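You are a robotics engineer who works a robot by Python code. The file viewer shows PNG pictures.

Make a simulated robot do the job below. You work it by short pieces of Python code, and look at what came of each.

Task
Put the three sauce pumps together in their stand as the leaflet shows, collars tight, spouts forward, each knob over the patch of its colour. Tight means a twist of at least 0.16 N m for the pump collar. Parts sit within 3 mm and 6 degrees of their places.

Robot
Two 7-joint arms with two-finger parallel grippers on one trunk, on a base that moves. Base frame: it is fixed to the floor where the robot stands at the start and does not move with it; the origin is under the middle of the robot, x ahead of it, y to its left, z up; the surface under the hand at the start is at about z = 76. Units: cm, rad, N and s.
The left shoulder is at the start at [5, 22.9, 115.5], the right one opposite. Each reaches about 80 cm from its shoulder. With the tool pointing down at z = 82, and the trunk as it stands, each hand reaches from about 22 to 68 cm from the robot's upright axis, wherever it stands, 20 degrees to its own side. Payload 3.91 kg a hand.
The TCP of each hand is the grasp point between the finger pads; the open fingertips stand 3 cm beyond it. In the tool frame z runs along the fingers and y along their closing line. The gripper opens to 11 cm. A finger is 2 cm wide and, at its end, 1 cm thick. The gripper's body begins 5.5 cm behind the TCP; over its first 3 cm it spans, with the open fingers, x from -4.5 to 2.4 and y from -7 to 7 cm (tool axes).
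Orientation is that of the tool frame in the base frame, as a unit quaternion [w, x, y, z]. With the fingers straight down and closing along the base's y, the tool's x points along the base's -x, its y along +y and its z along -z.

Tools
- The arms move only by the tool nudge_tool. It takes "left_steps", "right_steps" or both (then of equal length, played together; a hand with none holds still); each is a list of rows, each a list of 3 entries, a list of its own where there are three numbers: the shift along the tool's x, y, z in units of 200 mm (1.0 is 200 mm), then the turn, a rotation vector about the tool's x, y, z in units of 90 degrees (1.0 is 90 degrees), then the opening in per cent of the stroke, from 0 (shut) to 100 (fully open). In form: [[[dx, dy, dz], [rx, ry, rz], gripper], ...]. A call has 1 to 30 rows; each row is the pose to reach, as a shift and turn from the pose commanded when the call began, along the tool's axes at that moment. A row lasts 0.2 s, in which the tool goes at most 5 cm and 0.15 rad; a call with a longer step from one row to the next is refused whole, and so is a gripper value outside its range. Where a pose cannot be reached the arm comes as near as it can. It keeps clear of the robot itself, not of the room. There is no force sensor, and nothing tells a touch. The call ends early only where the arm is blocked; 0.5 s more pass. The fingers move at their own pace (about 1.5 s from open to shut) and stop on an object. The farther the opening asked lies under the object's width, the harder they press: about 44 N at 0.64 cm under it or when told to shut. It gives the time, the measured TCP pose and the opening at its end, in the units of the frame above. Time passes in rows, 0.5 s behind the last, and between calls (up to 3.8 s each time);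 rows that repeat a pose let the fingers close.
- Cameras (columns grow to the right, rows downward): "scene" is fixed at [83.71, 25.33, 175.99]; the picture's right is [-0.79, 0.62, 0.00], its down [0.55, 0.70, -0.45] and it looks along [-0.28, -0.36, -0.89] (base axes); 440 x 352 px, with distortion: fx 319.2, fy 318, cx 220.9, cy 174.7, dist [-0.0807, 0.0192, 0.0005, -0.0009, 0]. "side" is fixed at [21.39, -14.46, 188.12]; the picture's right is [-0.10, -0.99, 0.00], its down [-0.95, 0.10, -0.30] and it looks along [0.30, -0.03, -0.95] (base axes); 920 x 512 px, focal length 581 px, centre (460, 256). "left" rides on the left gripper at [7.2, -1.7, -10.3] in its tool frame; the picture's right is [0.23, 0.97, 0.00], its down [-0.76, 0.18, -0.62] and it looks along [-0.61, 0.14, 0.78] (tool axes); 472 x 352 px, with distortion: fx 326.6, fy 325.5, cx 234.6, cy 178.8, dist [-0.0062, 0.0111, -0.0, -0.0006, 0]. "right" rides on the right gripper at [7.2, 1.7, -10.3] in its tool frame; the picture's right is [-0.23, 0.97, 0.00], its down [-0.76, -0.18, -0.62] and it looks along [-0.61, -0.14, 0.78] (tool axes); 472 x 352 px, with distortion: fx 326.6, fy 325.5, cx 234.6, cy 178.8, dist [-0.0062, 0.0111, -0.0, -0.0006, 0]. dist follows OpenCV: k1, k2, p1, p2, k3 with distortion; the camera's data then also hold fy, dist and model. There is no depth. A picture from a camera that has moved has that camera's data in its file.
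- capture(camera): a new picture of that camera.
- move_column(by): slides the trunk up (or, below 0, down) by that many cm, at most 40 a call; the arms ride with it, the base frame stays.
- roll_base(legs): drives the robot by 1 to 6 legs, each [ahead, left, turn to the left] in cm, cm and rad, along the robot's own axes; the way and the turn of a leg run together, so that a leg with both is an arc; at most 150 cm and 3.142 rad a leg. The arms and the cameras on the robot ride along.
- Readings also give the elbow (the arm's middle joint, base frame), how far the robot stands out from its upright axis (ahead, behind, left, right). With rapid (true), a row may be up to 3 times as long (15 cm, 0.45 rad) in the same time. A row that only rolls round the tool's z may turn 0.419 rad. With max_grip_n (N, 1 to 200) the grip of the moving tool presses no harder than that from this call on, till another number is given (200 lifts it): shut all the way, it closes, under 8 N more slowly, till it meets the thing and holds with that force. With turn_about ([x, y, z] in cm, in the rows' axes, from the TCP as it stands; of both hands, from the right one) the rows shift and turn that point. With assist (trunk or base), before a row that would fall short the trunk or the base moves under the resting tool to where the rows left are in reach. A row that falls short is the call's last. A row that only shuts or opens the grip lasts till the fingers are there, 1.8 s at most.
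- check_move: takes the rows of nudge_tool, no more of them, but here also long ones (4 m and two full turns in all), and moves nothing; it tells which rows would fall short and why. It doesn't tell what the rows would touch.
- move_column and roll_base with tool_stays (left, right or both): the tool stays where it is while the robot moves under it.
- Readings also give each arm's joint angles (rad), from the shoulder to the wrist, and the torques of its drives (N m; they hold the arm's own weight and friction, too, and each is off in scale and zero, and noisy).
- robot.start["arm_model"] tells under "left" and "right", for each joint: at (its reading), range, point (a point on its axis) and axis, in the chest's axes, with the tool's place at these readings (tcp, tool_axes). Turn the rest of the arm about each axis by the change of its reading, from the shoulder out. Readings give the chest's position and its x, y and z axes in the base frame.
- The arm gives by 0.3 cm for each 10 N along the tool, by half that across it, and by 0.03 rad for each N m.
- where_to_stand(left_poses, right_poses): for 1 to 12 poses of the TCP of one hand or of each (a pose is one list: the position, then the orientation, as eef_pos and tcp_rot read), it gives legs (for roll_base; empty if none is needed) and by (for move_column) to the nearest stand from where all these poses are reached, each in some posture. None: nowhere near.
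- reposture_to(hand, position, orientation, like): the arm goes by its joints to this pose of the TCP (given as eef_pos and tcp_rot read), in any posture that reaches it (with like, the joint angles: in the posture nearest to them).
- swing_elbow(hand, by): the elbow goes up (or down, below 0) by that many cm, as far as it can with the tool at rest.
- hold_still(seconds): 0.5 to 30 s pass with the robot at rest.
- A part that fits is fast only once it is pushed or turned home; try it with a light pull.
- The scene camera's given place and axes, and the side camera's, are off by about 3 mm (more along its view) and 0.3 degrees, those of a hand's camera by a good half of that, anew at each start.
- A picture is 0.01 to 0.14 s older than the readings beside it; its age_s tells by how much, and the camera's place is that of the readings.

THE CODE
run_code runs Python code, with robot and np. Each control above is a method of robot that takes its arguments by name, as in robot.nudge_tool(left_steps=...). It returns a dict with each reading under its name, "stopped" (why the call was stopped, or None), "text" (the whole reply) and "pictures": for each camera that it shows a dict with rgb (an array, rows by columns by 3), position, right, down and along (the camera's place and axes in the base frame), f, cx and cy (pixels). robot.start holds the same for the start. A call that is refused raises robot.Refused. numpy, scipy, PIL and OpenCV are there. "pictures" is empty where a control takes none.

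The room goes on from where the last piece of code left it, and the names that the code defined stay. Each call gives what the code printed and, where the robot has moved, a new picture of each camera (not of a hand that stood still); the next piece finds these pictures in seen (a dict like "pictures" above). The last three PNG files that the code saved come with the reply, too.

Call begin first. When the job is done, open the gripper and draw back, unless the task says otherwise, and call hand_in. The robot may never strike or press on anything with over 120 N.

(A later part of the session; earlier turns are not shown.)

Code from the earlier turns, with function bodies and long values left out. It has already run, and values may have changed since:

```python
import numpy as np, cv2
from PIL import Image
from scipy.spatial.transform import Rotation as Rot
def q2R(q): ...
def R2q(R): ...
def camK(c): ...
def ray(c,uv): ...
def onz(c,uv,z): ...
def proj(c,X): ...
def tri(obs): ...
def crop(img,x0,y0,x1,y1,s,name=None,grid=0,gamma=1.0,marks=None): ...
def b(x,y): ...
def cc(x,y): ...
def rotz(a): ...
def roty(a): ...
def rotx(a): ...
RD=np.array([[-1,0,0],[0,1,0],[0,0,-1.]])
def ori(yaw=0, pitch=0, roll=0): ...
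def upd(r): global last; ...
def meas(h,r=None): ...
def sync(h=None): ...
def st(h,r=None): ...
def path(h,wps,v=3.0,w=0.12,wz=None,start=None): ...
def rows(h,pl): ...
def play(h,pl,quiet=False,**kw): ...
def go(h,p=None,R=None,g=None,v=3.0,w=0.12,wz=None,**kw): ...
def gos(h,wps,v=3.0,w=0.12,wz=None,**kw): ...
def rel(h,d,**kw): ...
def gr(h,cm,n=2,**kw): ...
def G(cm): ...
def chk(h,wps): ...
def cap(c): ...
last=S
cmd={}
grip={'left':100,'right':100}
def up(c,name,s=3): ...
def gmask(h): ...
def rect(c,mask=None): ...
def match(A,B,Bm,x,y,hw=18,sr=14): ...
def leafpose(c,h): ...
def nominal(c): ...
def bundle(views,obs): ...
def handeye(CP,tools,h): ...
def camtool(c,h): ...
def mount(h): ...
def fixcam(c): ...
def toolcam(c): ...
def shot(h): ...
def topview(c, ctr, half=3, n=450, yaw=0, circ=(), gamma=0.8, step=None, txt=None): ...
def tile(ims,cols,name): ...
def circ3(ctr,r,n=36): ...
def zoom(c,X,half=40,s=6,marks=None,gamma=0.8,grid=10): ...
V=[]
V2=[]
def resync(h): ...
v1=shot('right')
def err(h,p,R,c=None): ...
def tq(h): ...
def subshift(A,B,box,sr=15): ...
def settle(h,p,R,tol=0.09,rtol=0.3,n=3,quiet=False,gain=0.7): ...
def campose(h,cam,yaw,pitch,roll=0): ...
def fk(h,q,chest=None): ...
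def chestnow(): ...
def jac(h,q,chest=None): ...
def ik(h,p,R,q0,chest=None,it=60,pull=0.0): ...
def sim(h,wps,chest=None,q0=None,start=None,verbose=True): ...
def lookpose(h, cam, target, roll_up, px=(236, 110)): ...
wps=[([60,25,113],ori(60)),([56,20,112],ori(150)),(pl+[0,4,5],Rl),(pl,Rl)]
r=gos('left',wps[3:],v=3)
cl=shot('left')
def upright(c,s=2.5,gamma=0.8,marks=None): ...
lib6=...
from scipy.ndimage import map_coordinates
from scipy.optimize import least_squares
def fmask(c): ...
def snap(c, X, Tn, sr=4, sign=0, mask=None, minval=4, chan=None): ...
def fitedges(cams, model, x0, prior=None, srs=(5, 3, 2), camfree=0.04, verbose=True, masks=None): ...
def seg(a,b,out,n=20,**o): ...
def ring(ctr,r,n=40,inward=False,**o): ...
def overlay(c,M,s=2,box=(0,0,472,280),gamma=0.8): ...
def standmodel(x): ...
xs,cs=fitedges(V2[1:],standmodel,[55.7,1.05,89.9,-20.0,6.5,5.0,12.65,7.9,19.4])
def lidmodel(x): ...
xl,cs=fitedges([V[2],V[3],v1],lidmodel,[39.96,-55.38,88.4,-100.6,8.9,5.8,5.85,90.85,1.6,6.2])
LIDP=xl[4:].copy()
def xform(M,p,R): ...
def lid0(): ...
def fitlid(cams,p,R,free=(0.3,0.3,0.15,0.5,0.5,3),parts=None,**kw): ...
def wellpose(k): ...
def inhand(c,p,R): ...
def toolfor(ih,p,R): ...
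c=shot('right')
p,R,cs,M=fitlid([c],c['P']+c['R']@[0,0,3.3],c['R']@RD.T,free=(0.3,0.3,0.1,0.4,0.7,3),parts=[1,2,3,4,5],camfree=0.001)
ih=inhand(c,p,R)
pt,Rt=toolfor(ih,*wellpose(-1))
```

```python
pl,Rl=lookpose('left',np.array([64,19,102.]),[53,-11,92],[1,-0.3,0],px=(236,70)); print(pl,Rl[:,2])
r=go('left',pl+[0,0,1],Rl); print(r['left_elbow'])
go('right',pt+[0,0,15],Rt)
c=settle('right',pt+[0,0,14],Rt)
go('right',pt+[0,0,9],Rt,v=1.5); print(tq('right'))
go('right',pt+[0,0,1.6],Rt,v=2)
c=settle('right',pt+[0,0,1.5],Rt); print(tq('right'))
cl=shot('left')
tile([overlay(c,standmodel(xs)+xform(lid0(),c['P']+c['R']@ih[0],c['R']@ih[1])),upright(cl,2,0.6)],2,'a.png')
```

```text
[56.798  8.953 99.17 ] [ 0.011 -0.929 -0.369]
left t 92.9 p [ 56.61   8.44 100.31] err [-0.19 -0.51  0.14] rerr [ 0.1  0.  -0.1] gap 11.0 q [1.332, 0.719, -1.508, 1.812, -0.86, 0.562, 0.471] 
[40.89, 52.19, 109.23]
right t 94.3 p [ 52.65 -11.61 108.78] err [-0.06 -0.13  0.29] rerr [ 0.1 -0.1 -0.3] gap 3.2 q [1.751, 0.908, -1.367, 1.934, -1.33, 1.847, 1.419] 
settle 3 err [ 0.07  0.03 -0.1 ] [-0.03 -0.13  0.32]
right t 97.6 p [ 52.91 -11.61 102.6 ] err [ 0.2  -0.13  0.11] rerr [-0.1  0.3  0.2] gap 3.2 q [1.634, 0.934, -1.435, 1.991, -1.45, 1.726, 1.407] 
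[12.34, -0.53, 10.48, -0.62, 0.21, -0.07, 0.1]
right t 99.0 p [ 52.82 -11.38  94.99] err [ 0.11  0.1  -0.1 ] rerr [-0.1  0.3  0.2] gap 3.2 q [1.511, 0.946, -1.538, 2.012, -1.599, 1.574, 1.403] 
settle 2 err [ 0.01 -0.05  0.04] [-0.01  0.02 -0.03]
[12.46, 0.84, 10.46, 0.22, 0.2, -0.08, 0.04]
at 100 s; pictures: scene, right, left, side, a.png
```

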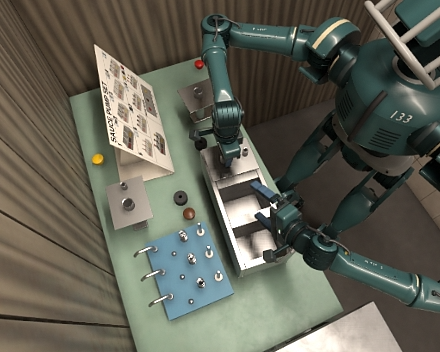

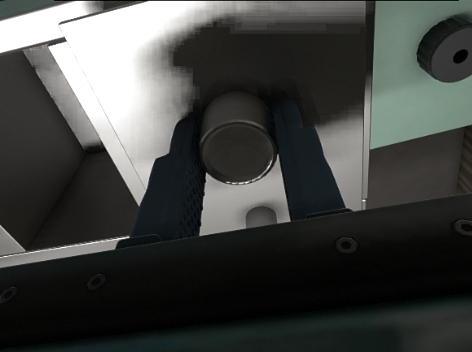

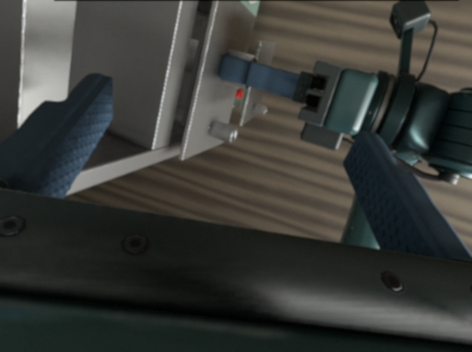

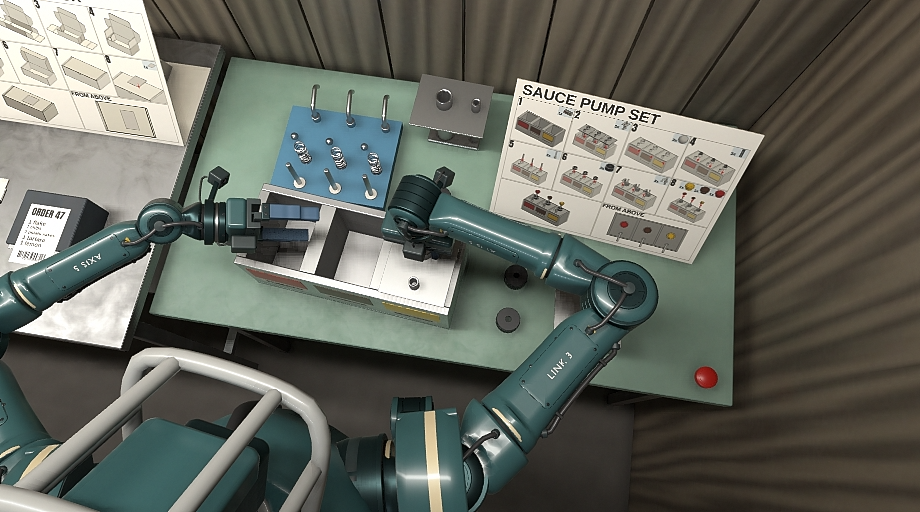

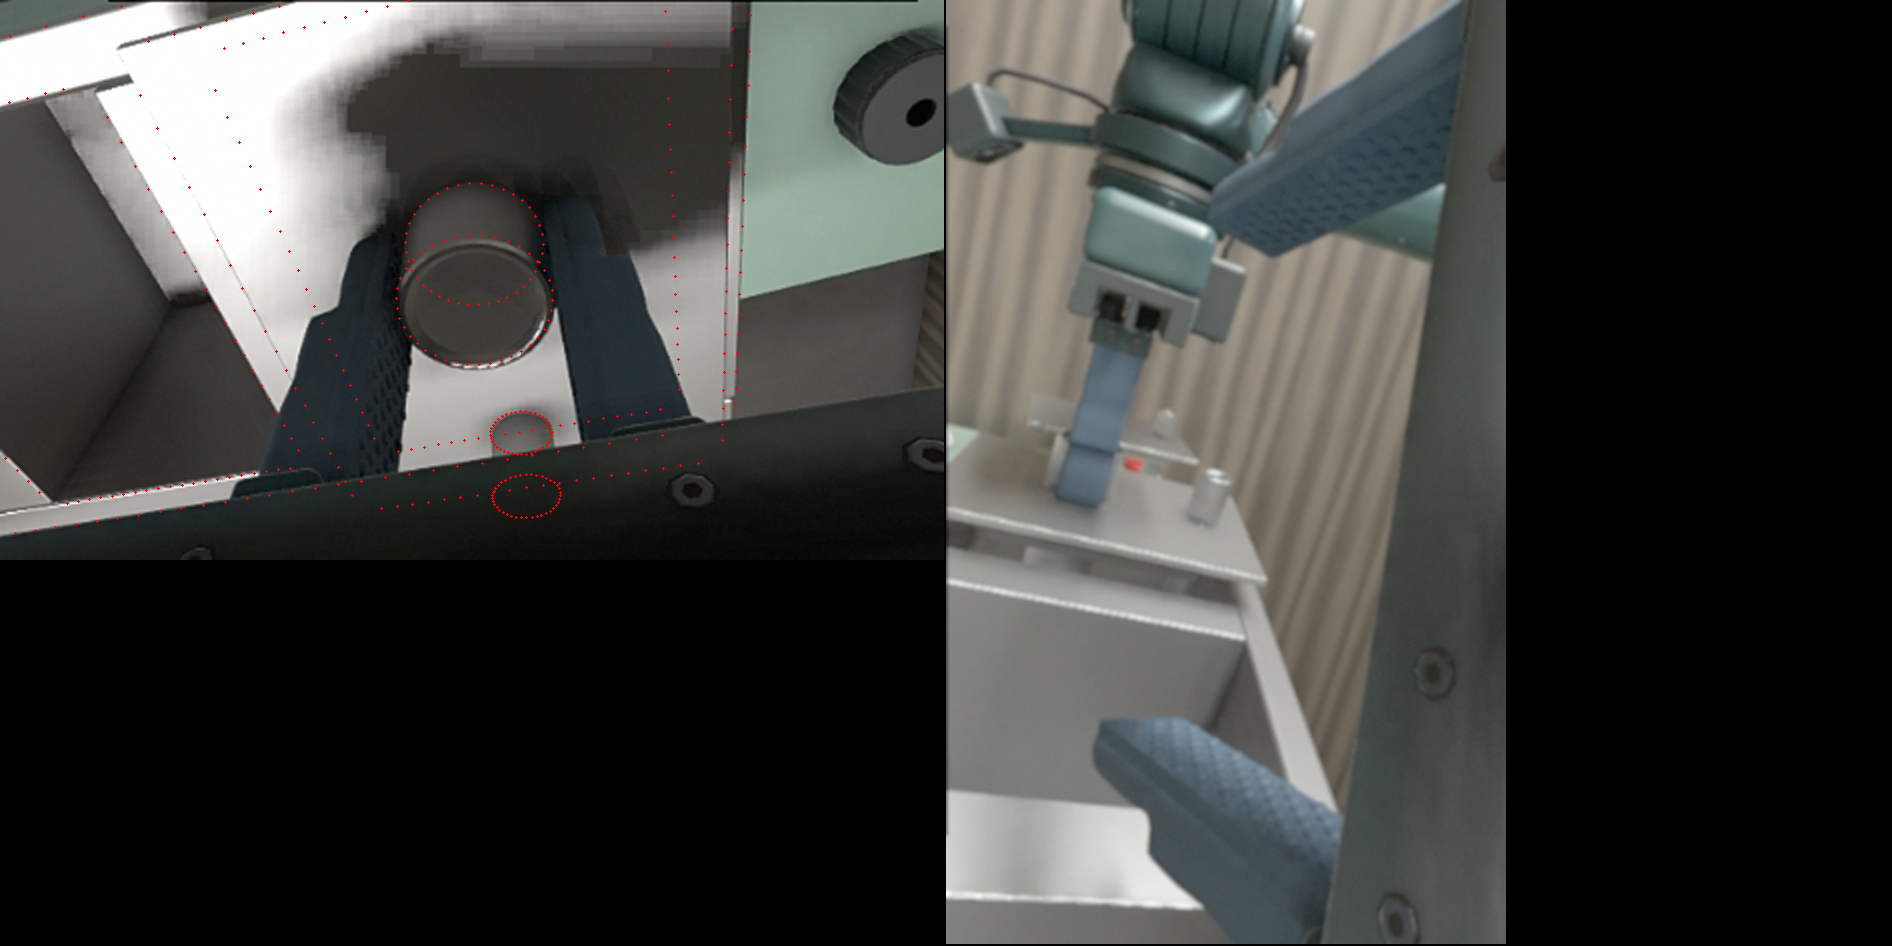

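```python
def force(h,t0,t1=None):
    t1=tq(h) if t1 is None else t1
    J=jac(h,last[h+'_joint angles']); J[:3]/=100
    d=np.array(t1)-np.array(t0); w=np.array([1,1,1,1,3,3,3.])
    return -np.linalg.lstsq(J[:3].T*w[:,None],d*w,rcond=None)[0]   # force on the tool from outside
def descend(h,p,R,hs,maxlag=0.35,v=0.5):
    t0=tq(h); c=None
    for dz in hs:
        r=go(h,np.array(p)+[0,0,dz],R,v=v,quiet=True); c=shot(h); e=c['P']-cmd[h][0]
        print(f'{dz:+.2f} z {c["P"][2]:.2f} err',e.round(2),'rot',np.degrees(-err(h,p,R,c)[1]).round(1),'F',force(h,t0).round(1),'gap',c['gap'])
        if e[2]>maxlag or r['stopped']: break
    return c
c=descend('right',pt,Rt,[1.1,0.7,0.4,0.1,-0.2])
cl=shot('left')
tile([overlay(c,standmodel(xs)+xform(lid0(),c['P']+c['R']@ih[0],c['R']@ih[1])),zoom(cl,[52,-8,91],half=70,s=5)],2,'a.png')
```

```text
+1.10 z 94.69 err [ 0.12 -0.06  0.1 ] rot [ 0.1 -0.  -0.1] F [-0.  -0.3  0.1] gap 3.2
+0.70 z 94.35 err [ 0.13 -0.12  0.16] rot [ 0.  0. -0.] F [-0.4 -0.8  1.2] gap 3.2
+0.40 z 93.94 err [ 0.06 -0.02  0.05] rot [ 0.1 -0.  -0.1] F [-0.5  1.   1.3] gap 3.2
+0.10 z 93.66 err [ 0.02 -0.08  0.07] rot [ 0.1 -0.  -0.1] F [-0.7  0.2  1.1] gap 3.2
-0.20 z 93.57 err [-0.07 -0.07  0.29] rot [-0.2 -0.  -0. ] F [-2.1  1.2  4.6] gap 3.2
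at 103 s; pictures: scene, right, side, a.png
```

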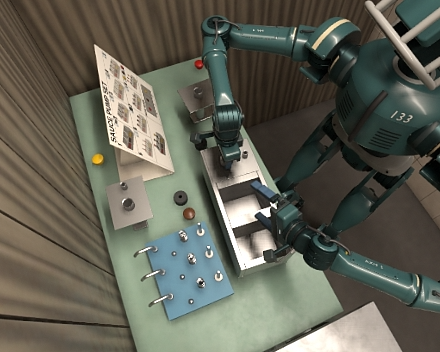

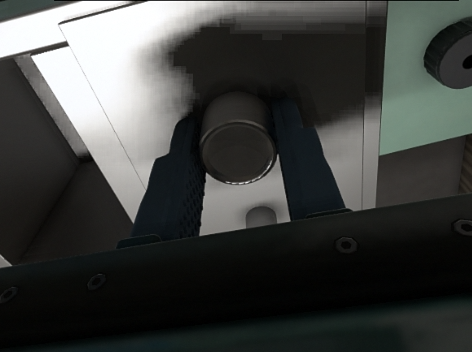

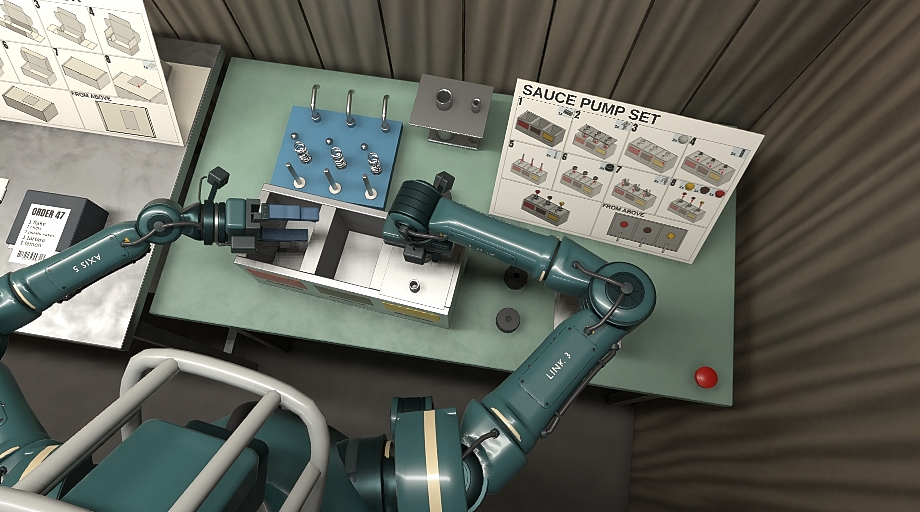

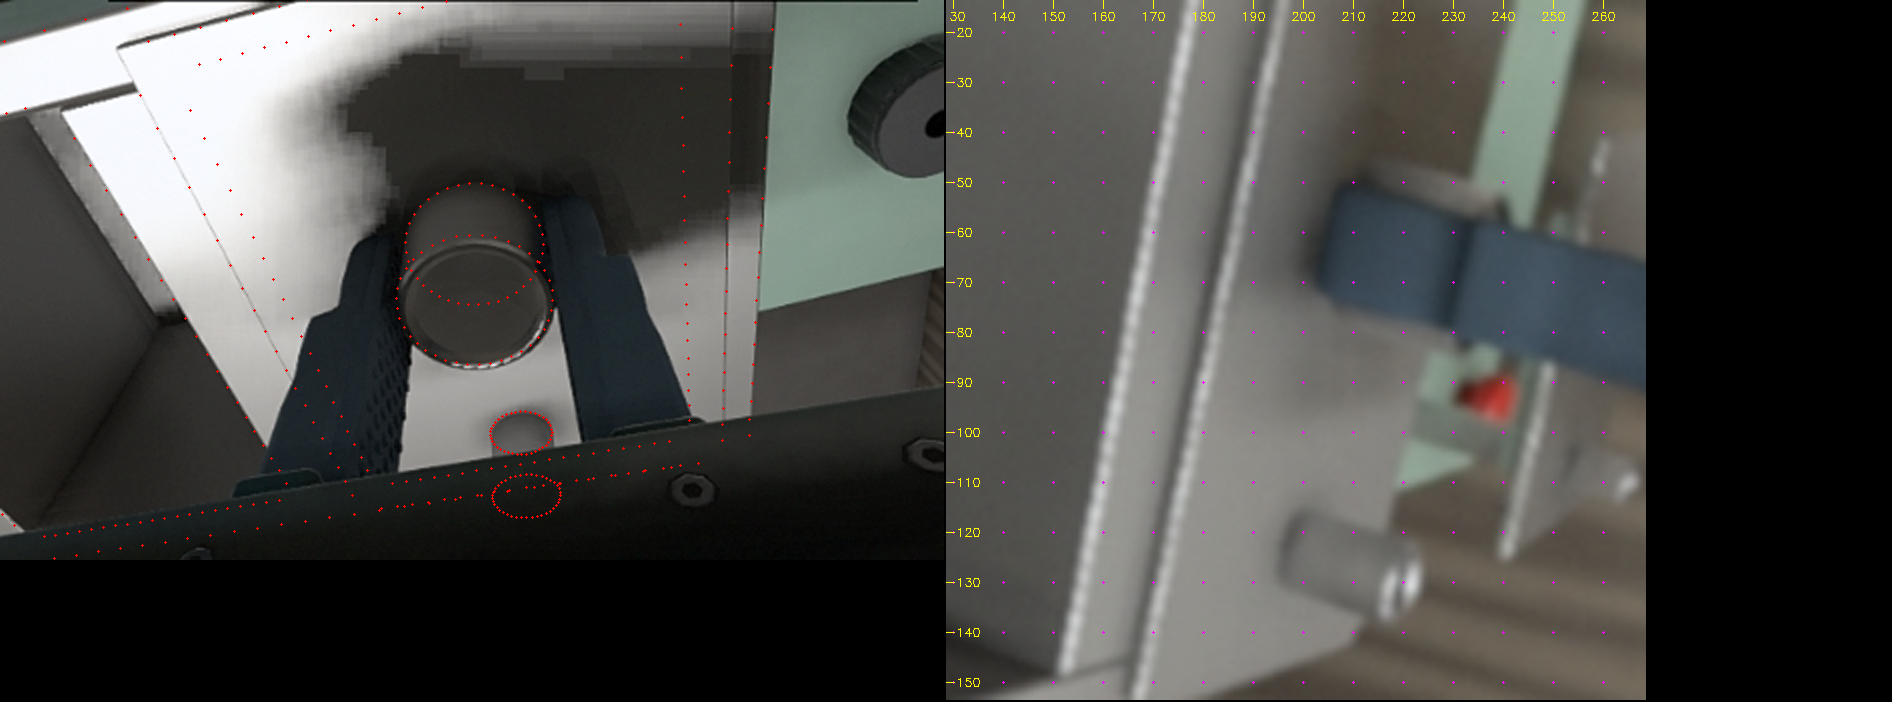

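```python
c=descend('right',pt,Rt,[-0.5],maxlag=1)
go('right',pt+[0,0,0.05],Rt)
gr('right',6); rel('right',[0,0,7],v=2)
c=shot('right')
p,R,cs,M=fitlid([c],*wellpose(-1),free=(0.3,0.3,0.1,0.3,0.3,1),camfree=0.001)
LB=np.array([42.9,-39.62,88.48]); 
pB,RB,cs,MB=fitlid([V[0],V[1],V2[0]],LB,rotz(169.5),free=(0.3,0.3,0.1,0.1,0.1,1)); print(pB,Rot.from_matrix(RB).as_euler('zyx',degrees=True))
tile([overlay(c,M),overlay(cs[1],MB)],2,'a.png')
```

```text
-0.50 z 93.59 err [-0.07  0.01  0.6 ] rot [-0.3 -0.  -0.1] F [-2.4 -3.   5.2] gap 3.2
right t 103.9 p [ 52.69 -11.58  93.63] err [-0.02 -0.1   0.09] rerr [ 0.1  0.3 -0. ] gap 3.2 q [1.484, 0.953, -1.545, 2.016, -1.625, 1.548, 1.403] 
right t 104.9 p [ 52.84 -11.63  93.72] err [ 0.13 -0.15  0.18] rerr [-0.1 -0.2 -0.1] gap 6.0 q [1.485, 0.953, -1.545, 2.018, -1.632, 1.55, 1.407] 
right t 106.7 p [ 52.67 -11.73 100.51] err [-0.04 -0.25 -0.03] rerr [-0.1 -0.2 -0.1] gap 6.0 q [1.597, 0.948, -1.454, 2.012, -1.494, 1.688, 1.41] 
fit [-0.168  0.052 -0.222  0.49   0.992  0.248] n [89] med 0.28 shift [[0.0, -0.0, 0.0]]
fit [-0.064  0.024  0.003 -0.072 -0.221  0.021] n [85, 126, 105] med 0.34 shift [[-0.01, -0.01, 0.0], [-0.05, 0.02, 0.01], [0.06, -0.01, -0.01]]
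[ 42.836 -39.596  88.483] [169.521  -0.221  -0.072]
at 107 s; pictures: scene, right, side, a.png
```

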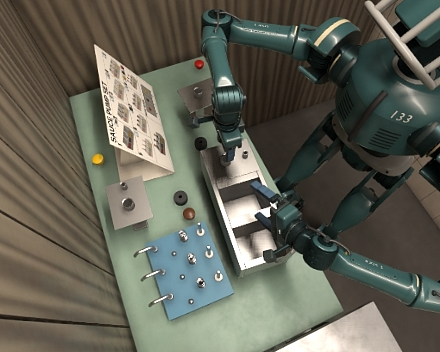

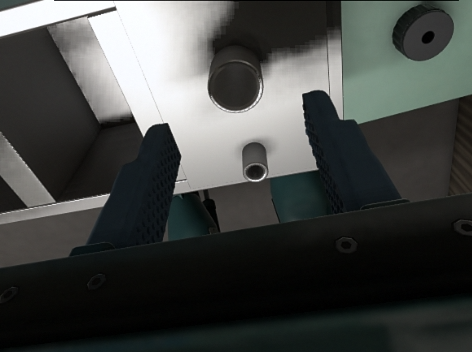

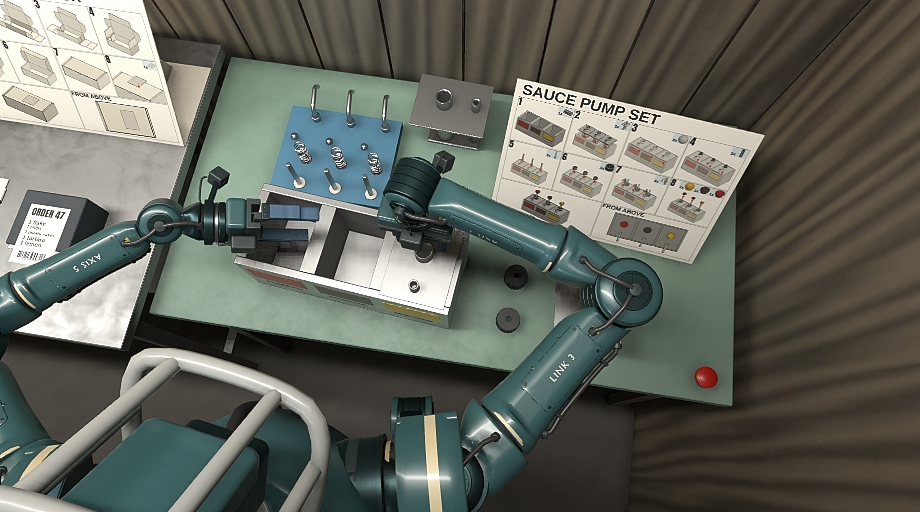

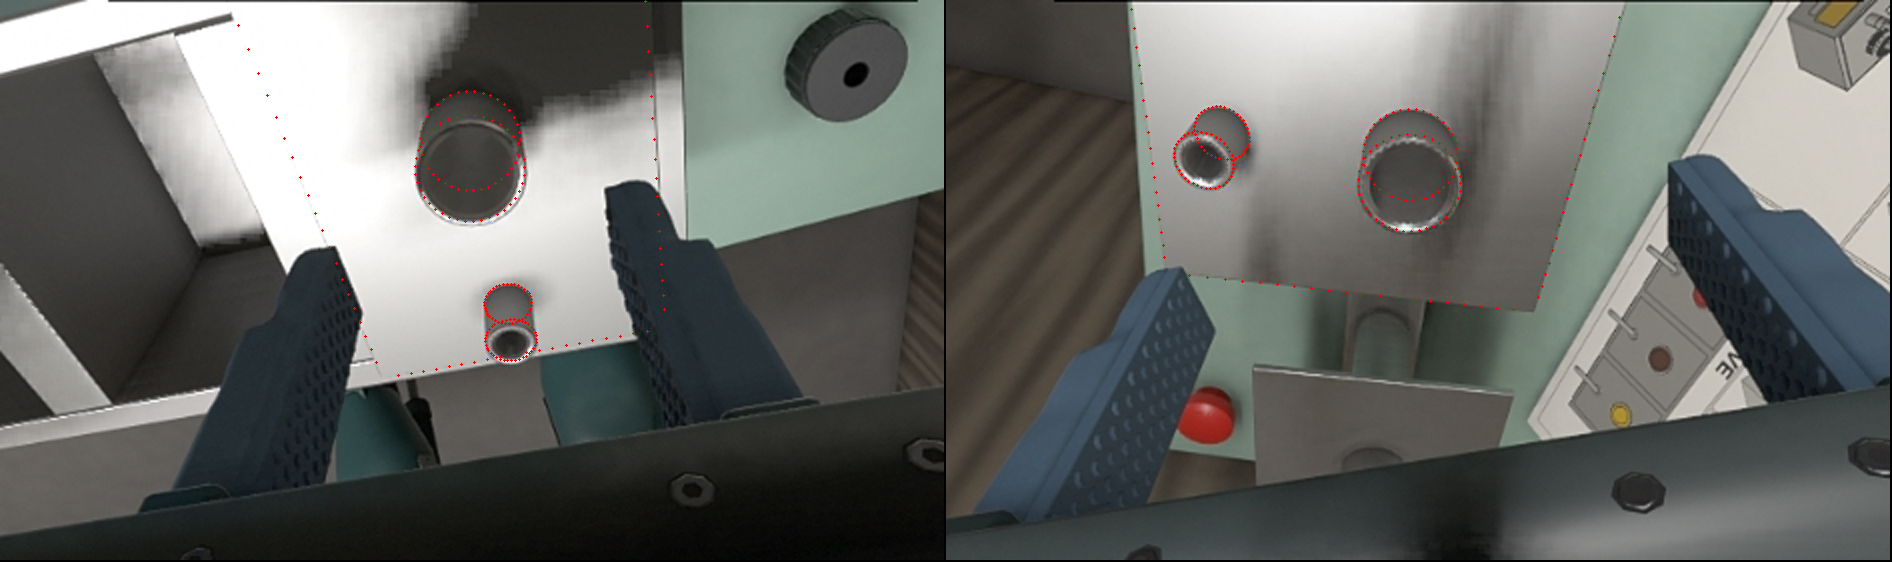

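```python
r=rel('left',[3,13,1]); print(r['left_elbow'])
def lidgrasp(pL,yaw):
    R=ori(yaw); top=np.array(pL)+[0,0,2.35]
    go('right',top+[0,0,6],R,g=G(5.5),v=4)
    c=settle('right',top+[0,0,4.5],R)
    return c,R,top
go('right',[48,-25,101],None)
c,R,top=lidgrasp(pB,-190.5)
p,R_,cs,M=fitlid([V[0],V[1],c],pB,RB,free=(0.3,0.3,0.1,0.1,0.1,1))
tile([overlay(c,xform(lid0(),pB,RB))],1,'a.png')
```

```text
left t 108.2 p [ 59.55  21.6  101.49] err [-0.25 -0.35  0.32] rerr [ 0.1  0.  -0.1] gap 11.0 q [1.257, 0.969, -1.356, 1.696, -0.651, 0.899, 0.199] 
[35.52, 57.15, 109.93]
right t 109.6 p [ 47.93 -25.31 100.99] err [-0.07 -0.31 -0.01] rerr [ 0.  -0.3 -0.1] gap 6.0 q [1.567, 1.405, -1.393, 2.101, -1.478, 1.717, 1.045] 
right t 111.7 p [ 43.22 -39.76  97.07] err [ 0.38 -0.16  0.24] rerr [ 0.1 -0.  -0.2] gap 5.49 q [1.459, 1.754, -1.433, 1.95, -1.539, 1.588, 0.384] 
settle 1 err [ 0.06 -0.01  0.05] [ 0.1   0.01 -0.19]
fit [ 0.02   0.047  0.044 -0.007  0.071 -0.226] n [84, 127, 95] med 0.36 shift [[0.01, 0.02, 0.01], [-0.04, 0.05, 0.0], [0.02, -0.07, -0.02]]
at 113 s; pictures: scene, right, left, side, a.png
```

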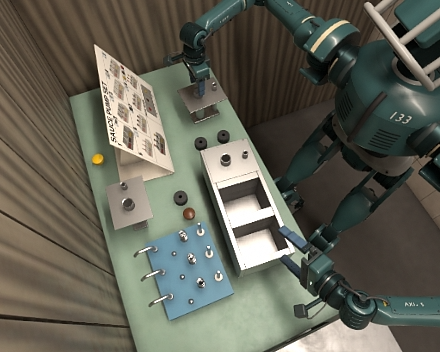

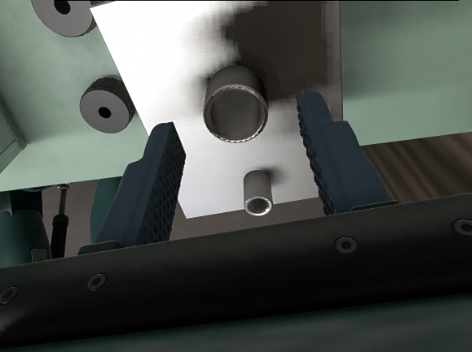

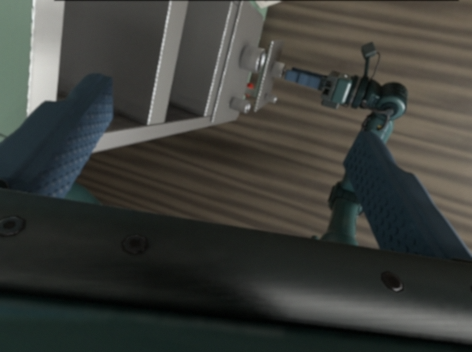

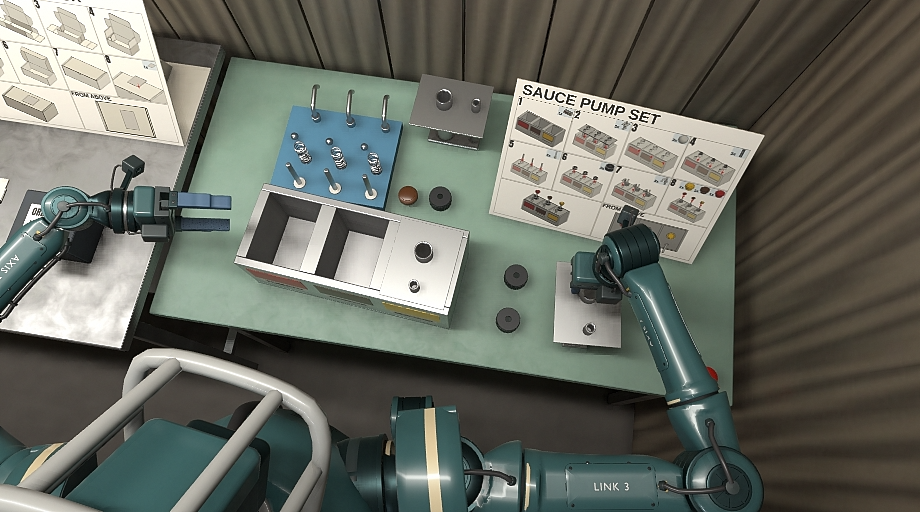

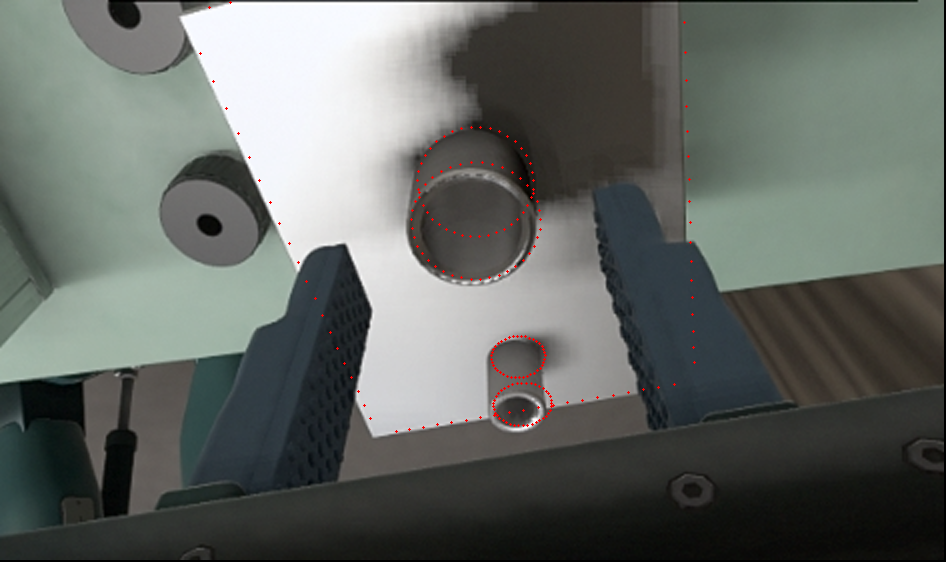

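```python
top=p+[0,0,2.35]
go('right',top+[0,0,0.9],R,v=1.5)
settle('right',top+[0,0,0.9],R,n=1)
gr('right',0)
rel('right',[0,0,2],v=0.7)
c=shot('right')
p,R_,cs,M=fitlid([c],c['P']+c['R']@[0,0,3.27],c['R']@RD.T,free=(0.3,0.3,0.1,0.3,0.5,3),parts=[1,2,3,4,5,7],camfree=0.001)
ih=inhand(c,p,R_); print(ih[0],Rot.from_matrix(ih[1]@RD).as_rotvec(degrees=True))
pt,Rt=toolfor(ih,*wellpose(0)); print(pt,Rot.from_matrix(Rt@RD.T).as_euler('zyx',degrees=True))
tile([overlay(c,M)],1,'a.png')
if 3.0<last['right_finger_gap']<3.4:
    r=gos('right',[([43,-39,111],None),([50,-20,111.5],None),(pt+[0,0,17.5],Rt)],v=3)
```

```text
right t 114.4 p [ 42.69 -39.83  91.77] err [-0.17 -0.28 -0.01] rerr [0.1 0.1 0.4] gap 5.49 q [1.368, 1.758, -1.529, 1.953, -1.593, 1.412, 0.377] 
settle 1 err [-0.11  0.02  0.19] [ 0.13  0.1  -0.14]
right t 115.9 p [ 42.76 -39.54  92.04] err [-0.1   0.01  0.26] rerr [ 0.1 -0.  -0.2] gap 3.18 q [1.368, 1.754, -1.524, 1.957, -1.592, 1.417, 0.391] 
right t 116.8 p [ 42.78 -39.63  93.64] err [-0.08 -0.08 -0.14] rerr [ 0.1 -0.1 -0.3] gap 3.22 q [1.386, 1.765, -1.478, 1.963, -1.573, 1.473, 0.389] 
fit [ 0.106  0.245 -0.311  0.321 -1.202  2.05 ] n [17] med 0.25 shift [[-0.0, -0.0, 0.0]]
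[ 0.058 -0.26   3.582] [ 0.541  1.116 -2.052]
[56.979  0.38  93.799] [158.018   1.235  -0.107]
right t 122.3 p [ 56.19  -2.5  111.46] err [-0.79 -2.88  0.16] rerr [-0.  -0.3  1.5] gap 3.21 q [-1.152, 2.56, 1.522, 1.679, -1.189, 1.721, 1.475]
at 122 s; pictures: scene, right, side, a.png
```

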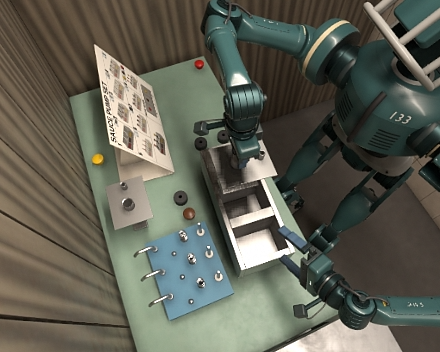

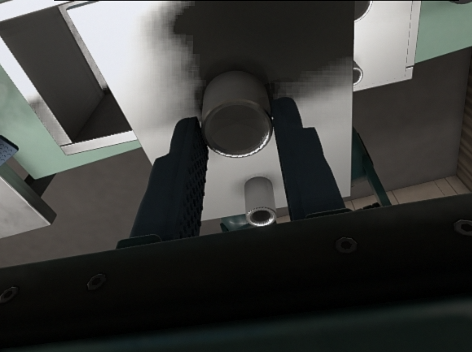

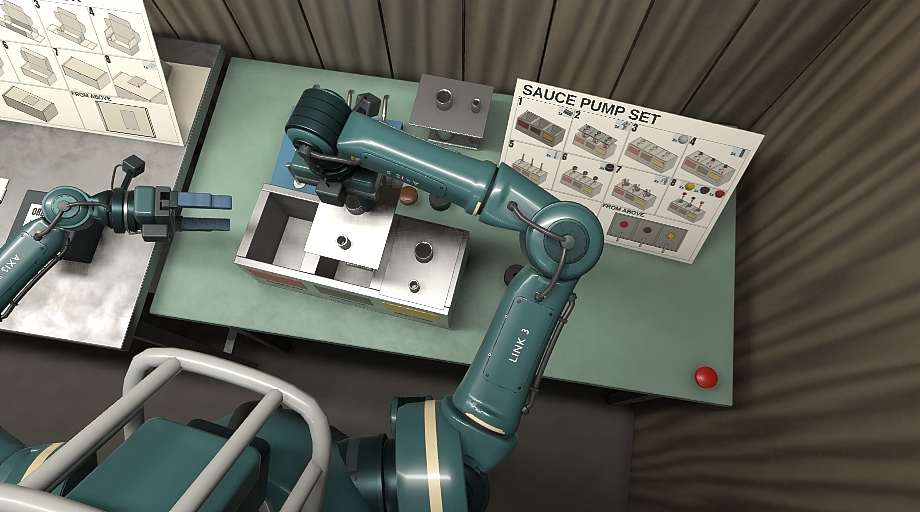

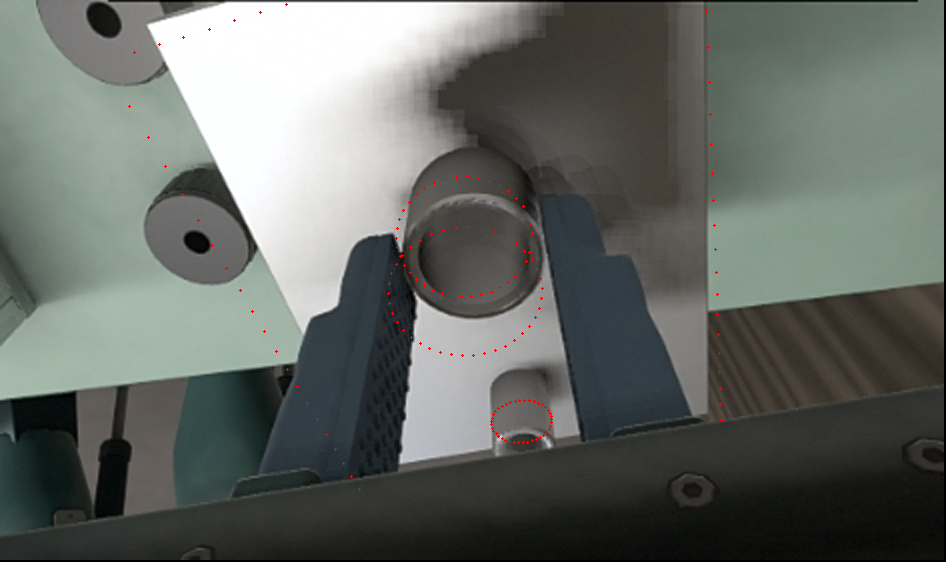

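```python
print(last['text'])
c=shot('right'); cl=shot('left')
LIDP[3]=2.45
tc=toolcam(c)
# hand-picked points in the right picture: neck rim centre, small port rim centre
def lidpts(x):
    R=Rot.from_rotvec(np.radians(x[3:6])).as_matrix()@RD.T; return x[:3],R
def f(x):
    p,R=lidpts(x)
    return np.r_[proj(tc,p+R@[0,0,2.45])-(237,130.5),proj(tc,p+R@[6.36,0,2.45])-(262,216.5),proj(tc,p+R@[8.82,5.78,0])-(350.5,196),x[3]/0.5,x[0]+ (R@[0,0,2.0])[0]*0/0.3]
s=least_squares(f,[0,0,4.6,0,0,0]); print(s.x,s.fun)
p0,R0=lidpts(s.x)
p,R_,cs,M=fitlid([c],c['P']+c['R']@p0,c['R']@R0,free=(0.3,0.3,0.3,1,1,3),camfree=0.001)
ih=inhand(c,p,R_); print(ih[0],Rot.from_matrix(ih[1]@RD).as_rotvec(degrees=True))
tile([overlay(c,M),upright(cl,2,0.6,marks=np.vstack([m[0] for m in M]))],2,'a.png')
```

```text
time: 122.3
left_eef_pos: [59.59, 21.58, 101.45]
left_tcp_rot: [0.56, 0.827, -0.033, 0.027]
left_finger_gap: 11.0
left_joint angles: [1.265, 0.969, -1.356, 1.698, -0.653, 0.901, 0.208]
left_joint torques: [7.69, 0.49, 5.8, 0.14, 0.67, 0.12, 0.2]
left_elbow: [35.45, 57.18, 109.44]
right_eef_pos: [56.19, -2.5, 111.46]
right_tcp_rot: [0.003, 0.984, -0.178, -0.008]
right_finger_gap: 3.21
right_joint angles: [-1.152, 2.56, 1.522, 1.679, -1.189, 1.721, 1.475]
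right_joint torques: [14.82, -0.16, 9.99, -1.64, 0.11, -0.15, 0.04]
right_elbow: [41.91, -28.33, 125.72]
right hand out of reach, approached as far as the arm can: row 20 (row 20: joint 1, 2 at its end (1 is at the shoulder); short by 0.4 cm and 0.0 rad)
right joints allow a turn about the tool's z of: [1.396, -4.363]
trunk travel left (down, up): [-36.7, 13.6]
robot x, y, heading: [12.16, 10.01, 0.004]
stands out: [57.6, 29.5, 54.0, 44.4]
chest position: [12.11, 10.05, 114.71]
chest axes: [[1.0, -0.0001, -0.0005], [0.0001, 1.0, 0.0001], [0.0005, -0.0001, 1.0]]
[ 0.159 -0.043  5.155  0.039  5.383 -0.549] [-0.011  0.057 -0.043 -0.141  0.068  0.084  0.078  0.159]
fit [ 0.139 -0.059  0.107 -0.488 -0.125 -0.461] n [81] med 0.15 shift [[-0.0, 0.0, -0.0]]
[ 0.308 -0.036  5.046] [-0.39   5.666 -0.1  ]
at 122 s; pictures: a.png
```

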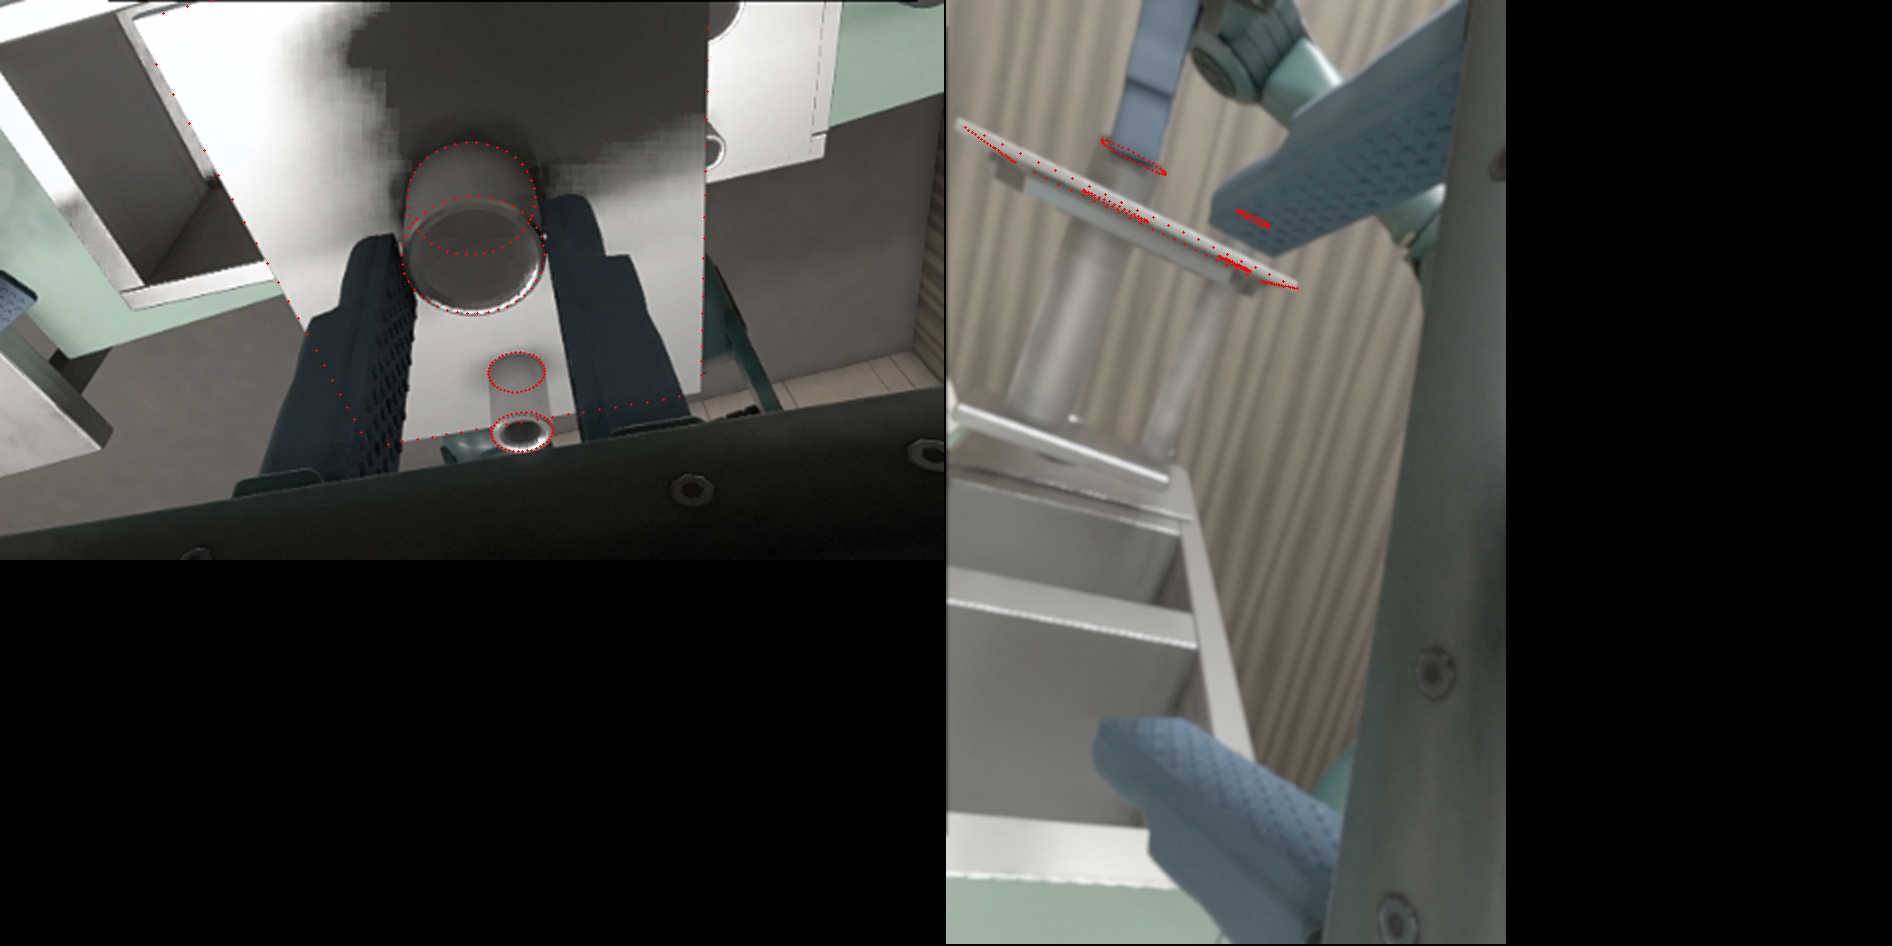

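```python
lib2b=r'''
def play(h,pl,quiet=False,**kw):
    r=None
    while pl:
        n=min(30,len(pl))
        for i in range(n):
            if np.linalg.norm(Rot.from_matrix(cmd[h][1].T@pl[i][1]).as_rotvec())>2.9: n=max(1,i);break
        ch,pl=pl[:n],pl[n:]
        r=upd(robot.nudge_tool(**{h+'_steps':rows(h,ch)},**kw))
        grip[h]=ch[-1][2]
        if r['stopped'] or 'out of reach' in r['text']:
            print('STOPPED',r['stopped'],[l for l in r['text'].split('\n') if 'reach' in l or 'block' in l]); cmd[h]=meas(h); st(h)
            raise RuntimeError('move ended early')
        cmd[h]=(ch[-1][0],ch[-1][1])
    if not quiet: st(h)
    return r
def base(legs,**kw):
    r=upd(robot.roll_base(legs=legs,**kw)); print('base',r['robot x, y, heading'],r['chest position'],r['stopped'],[l for l in r['text'].split('\n') if 'bump' in l or 'short' in l]); sync(); return r
def column(by,**kw):
    r=upd(robot.move_column(by=by,**kw)); print('column',r['chest position'],r['stopped']); sync(); return r
'''
open('lib2b.py','w').write(lib2b); exec(lib2b)
r=base([[0,8,0]],tool_stays='right'); st('right'); print(r['right_elbow'])
def relid(ih):
    c=shot('right')
    p,R_,cs,M=fitlid([c],c['P']+c['R']@ih[0],c['R']@ih[1],free=(0.2,0.2,0.2,1,1,2),camfree=0.001,verbose=False)
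    ih=inhand(c,p,R_); print('in hand',ih[0],Rot.from_matrix(ih[1]@RD).as_rotvec(degrees=True),'lid at',p)
    return ih,c,M
ih,c,M=relid(ih)
tile([overlay(c,M)],1,'a.png')
```

```text
base [12.08, 17.37, 0.005] [12.01, 17.89, 114.64] None []
right t 124.7 p [ 56.16  -2.7  111.37] err [0. 0. 0.] rerr [0. 0. 0.] gap 3.21 q [-1.14, 2.353, 1.51, 1.731, -1.216, 1.773, 1.326] 
[38.41, -25.76, 124.34]
in hand [ 0.311 -0.038  5.057] [-0.373  5.56  -0.138] lid at [ 56.354  -2.742 106.342]
at 125 s; pictures: scene, left, side, a.png
```

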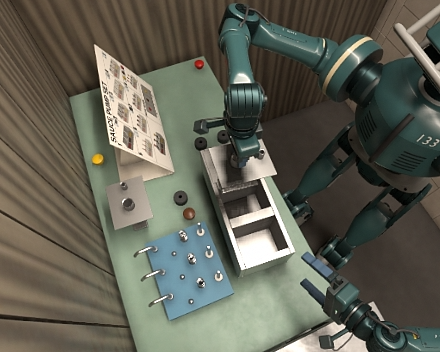

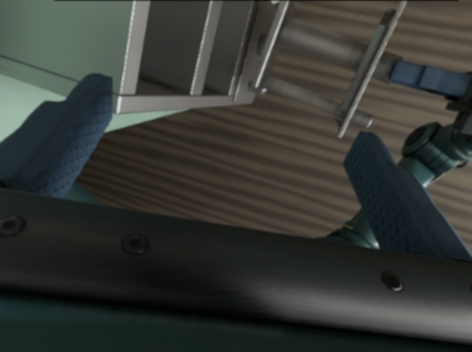

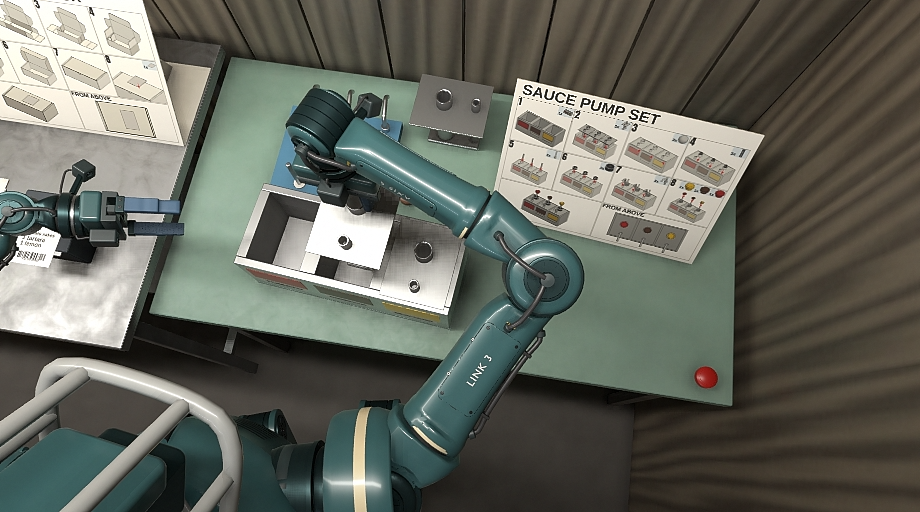

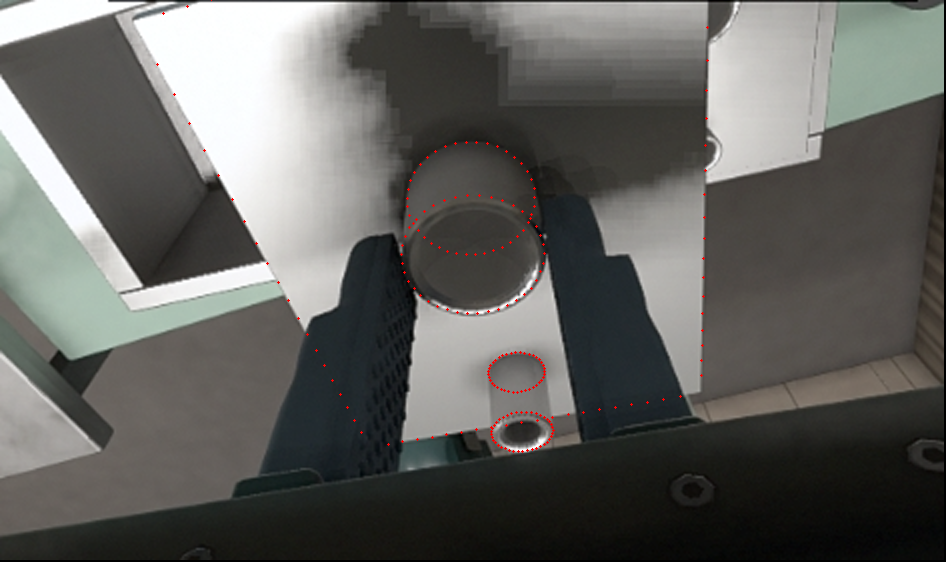

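```python
pt,Rt=toolfor(ih,*wellpose(0)); print(pt,Rot.from_matrix(Rt@RD.T).as_euler('zyx',degrees=True))
chk('right',[(pt+[0,0,16],Rt),(pt+[0,0,8],Rt),(pt,Rt)])
go('right',pt+[0,0,15.8],Rt,v=0.6,w=0.02)
ih,c,M=relid(ih); cl=shot('left')
foot=np.array([[a,b,-12.45] for a in (7.5,-3.4) for b in (-2.5,2.5)])
pl_,Rl_=c['P']+c['R']@ih[0],c['R']@ih[1]
Rz=rotz(xs[3]); print((pl_+foot@Rl_.T-xs[:3])@Rz)
tile([overlay(c,M),upright(cl,2,0.6,marks=np.vstack([m[0] for m in M]+[pl_+foot@Rl_.T]))],2,'a.png')
```

```text
[57.198  0.464 95.277] [159.832   5.096   2.258]
every row is in reach
right t 126.3 p [ 57.21   0.43 111.17] err [ 0.01 -0.03  0.09] rerr [-0.1 -0.1  0.2] gap 3.21 q [-1.031, 2.471, 1.318, 1.625, -1.059, 1.667, 1.272] 
in hand [ 0.336 -0.036  5.031] [-0.311  6.03  -0.077] lid at [ 57.041   0.579 106.175]
[[-5.848  2.451  3.727]
 [-5.833 -2.549  3.731]
 [ 5.052  2.483  3.846]
 [ 5.066 -2.517  3.85 ]]
at 126 s; pictures: scene, right, side, a.png
```

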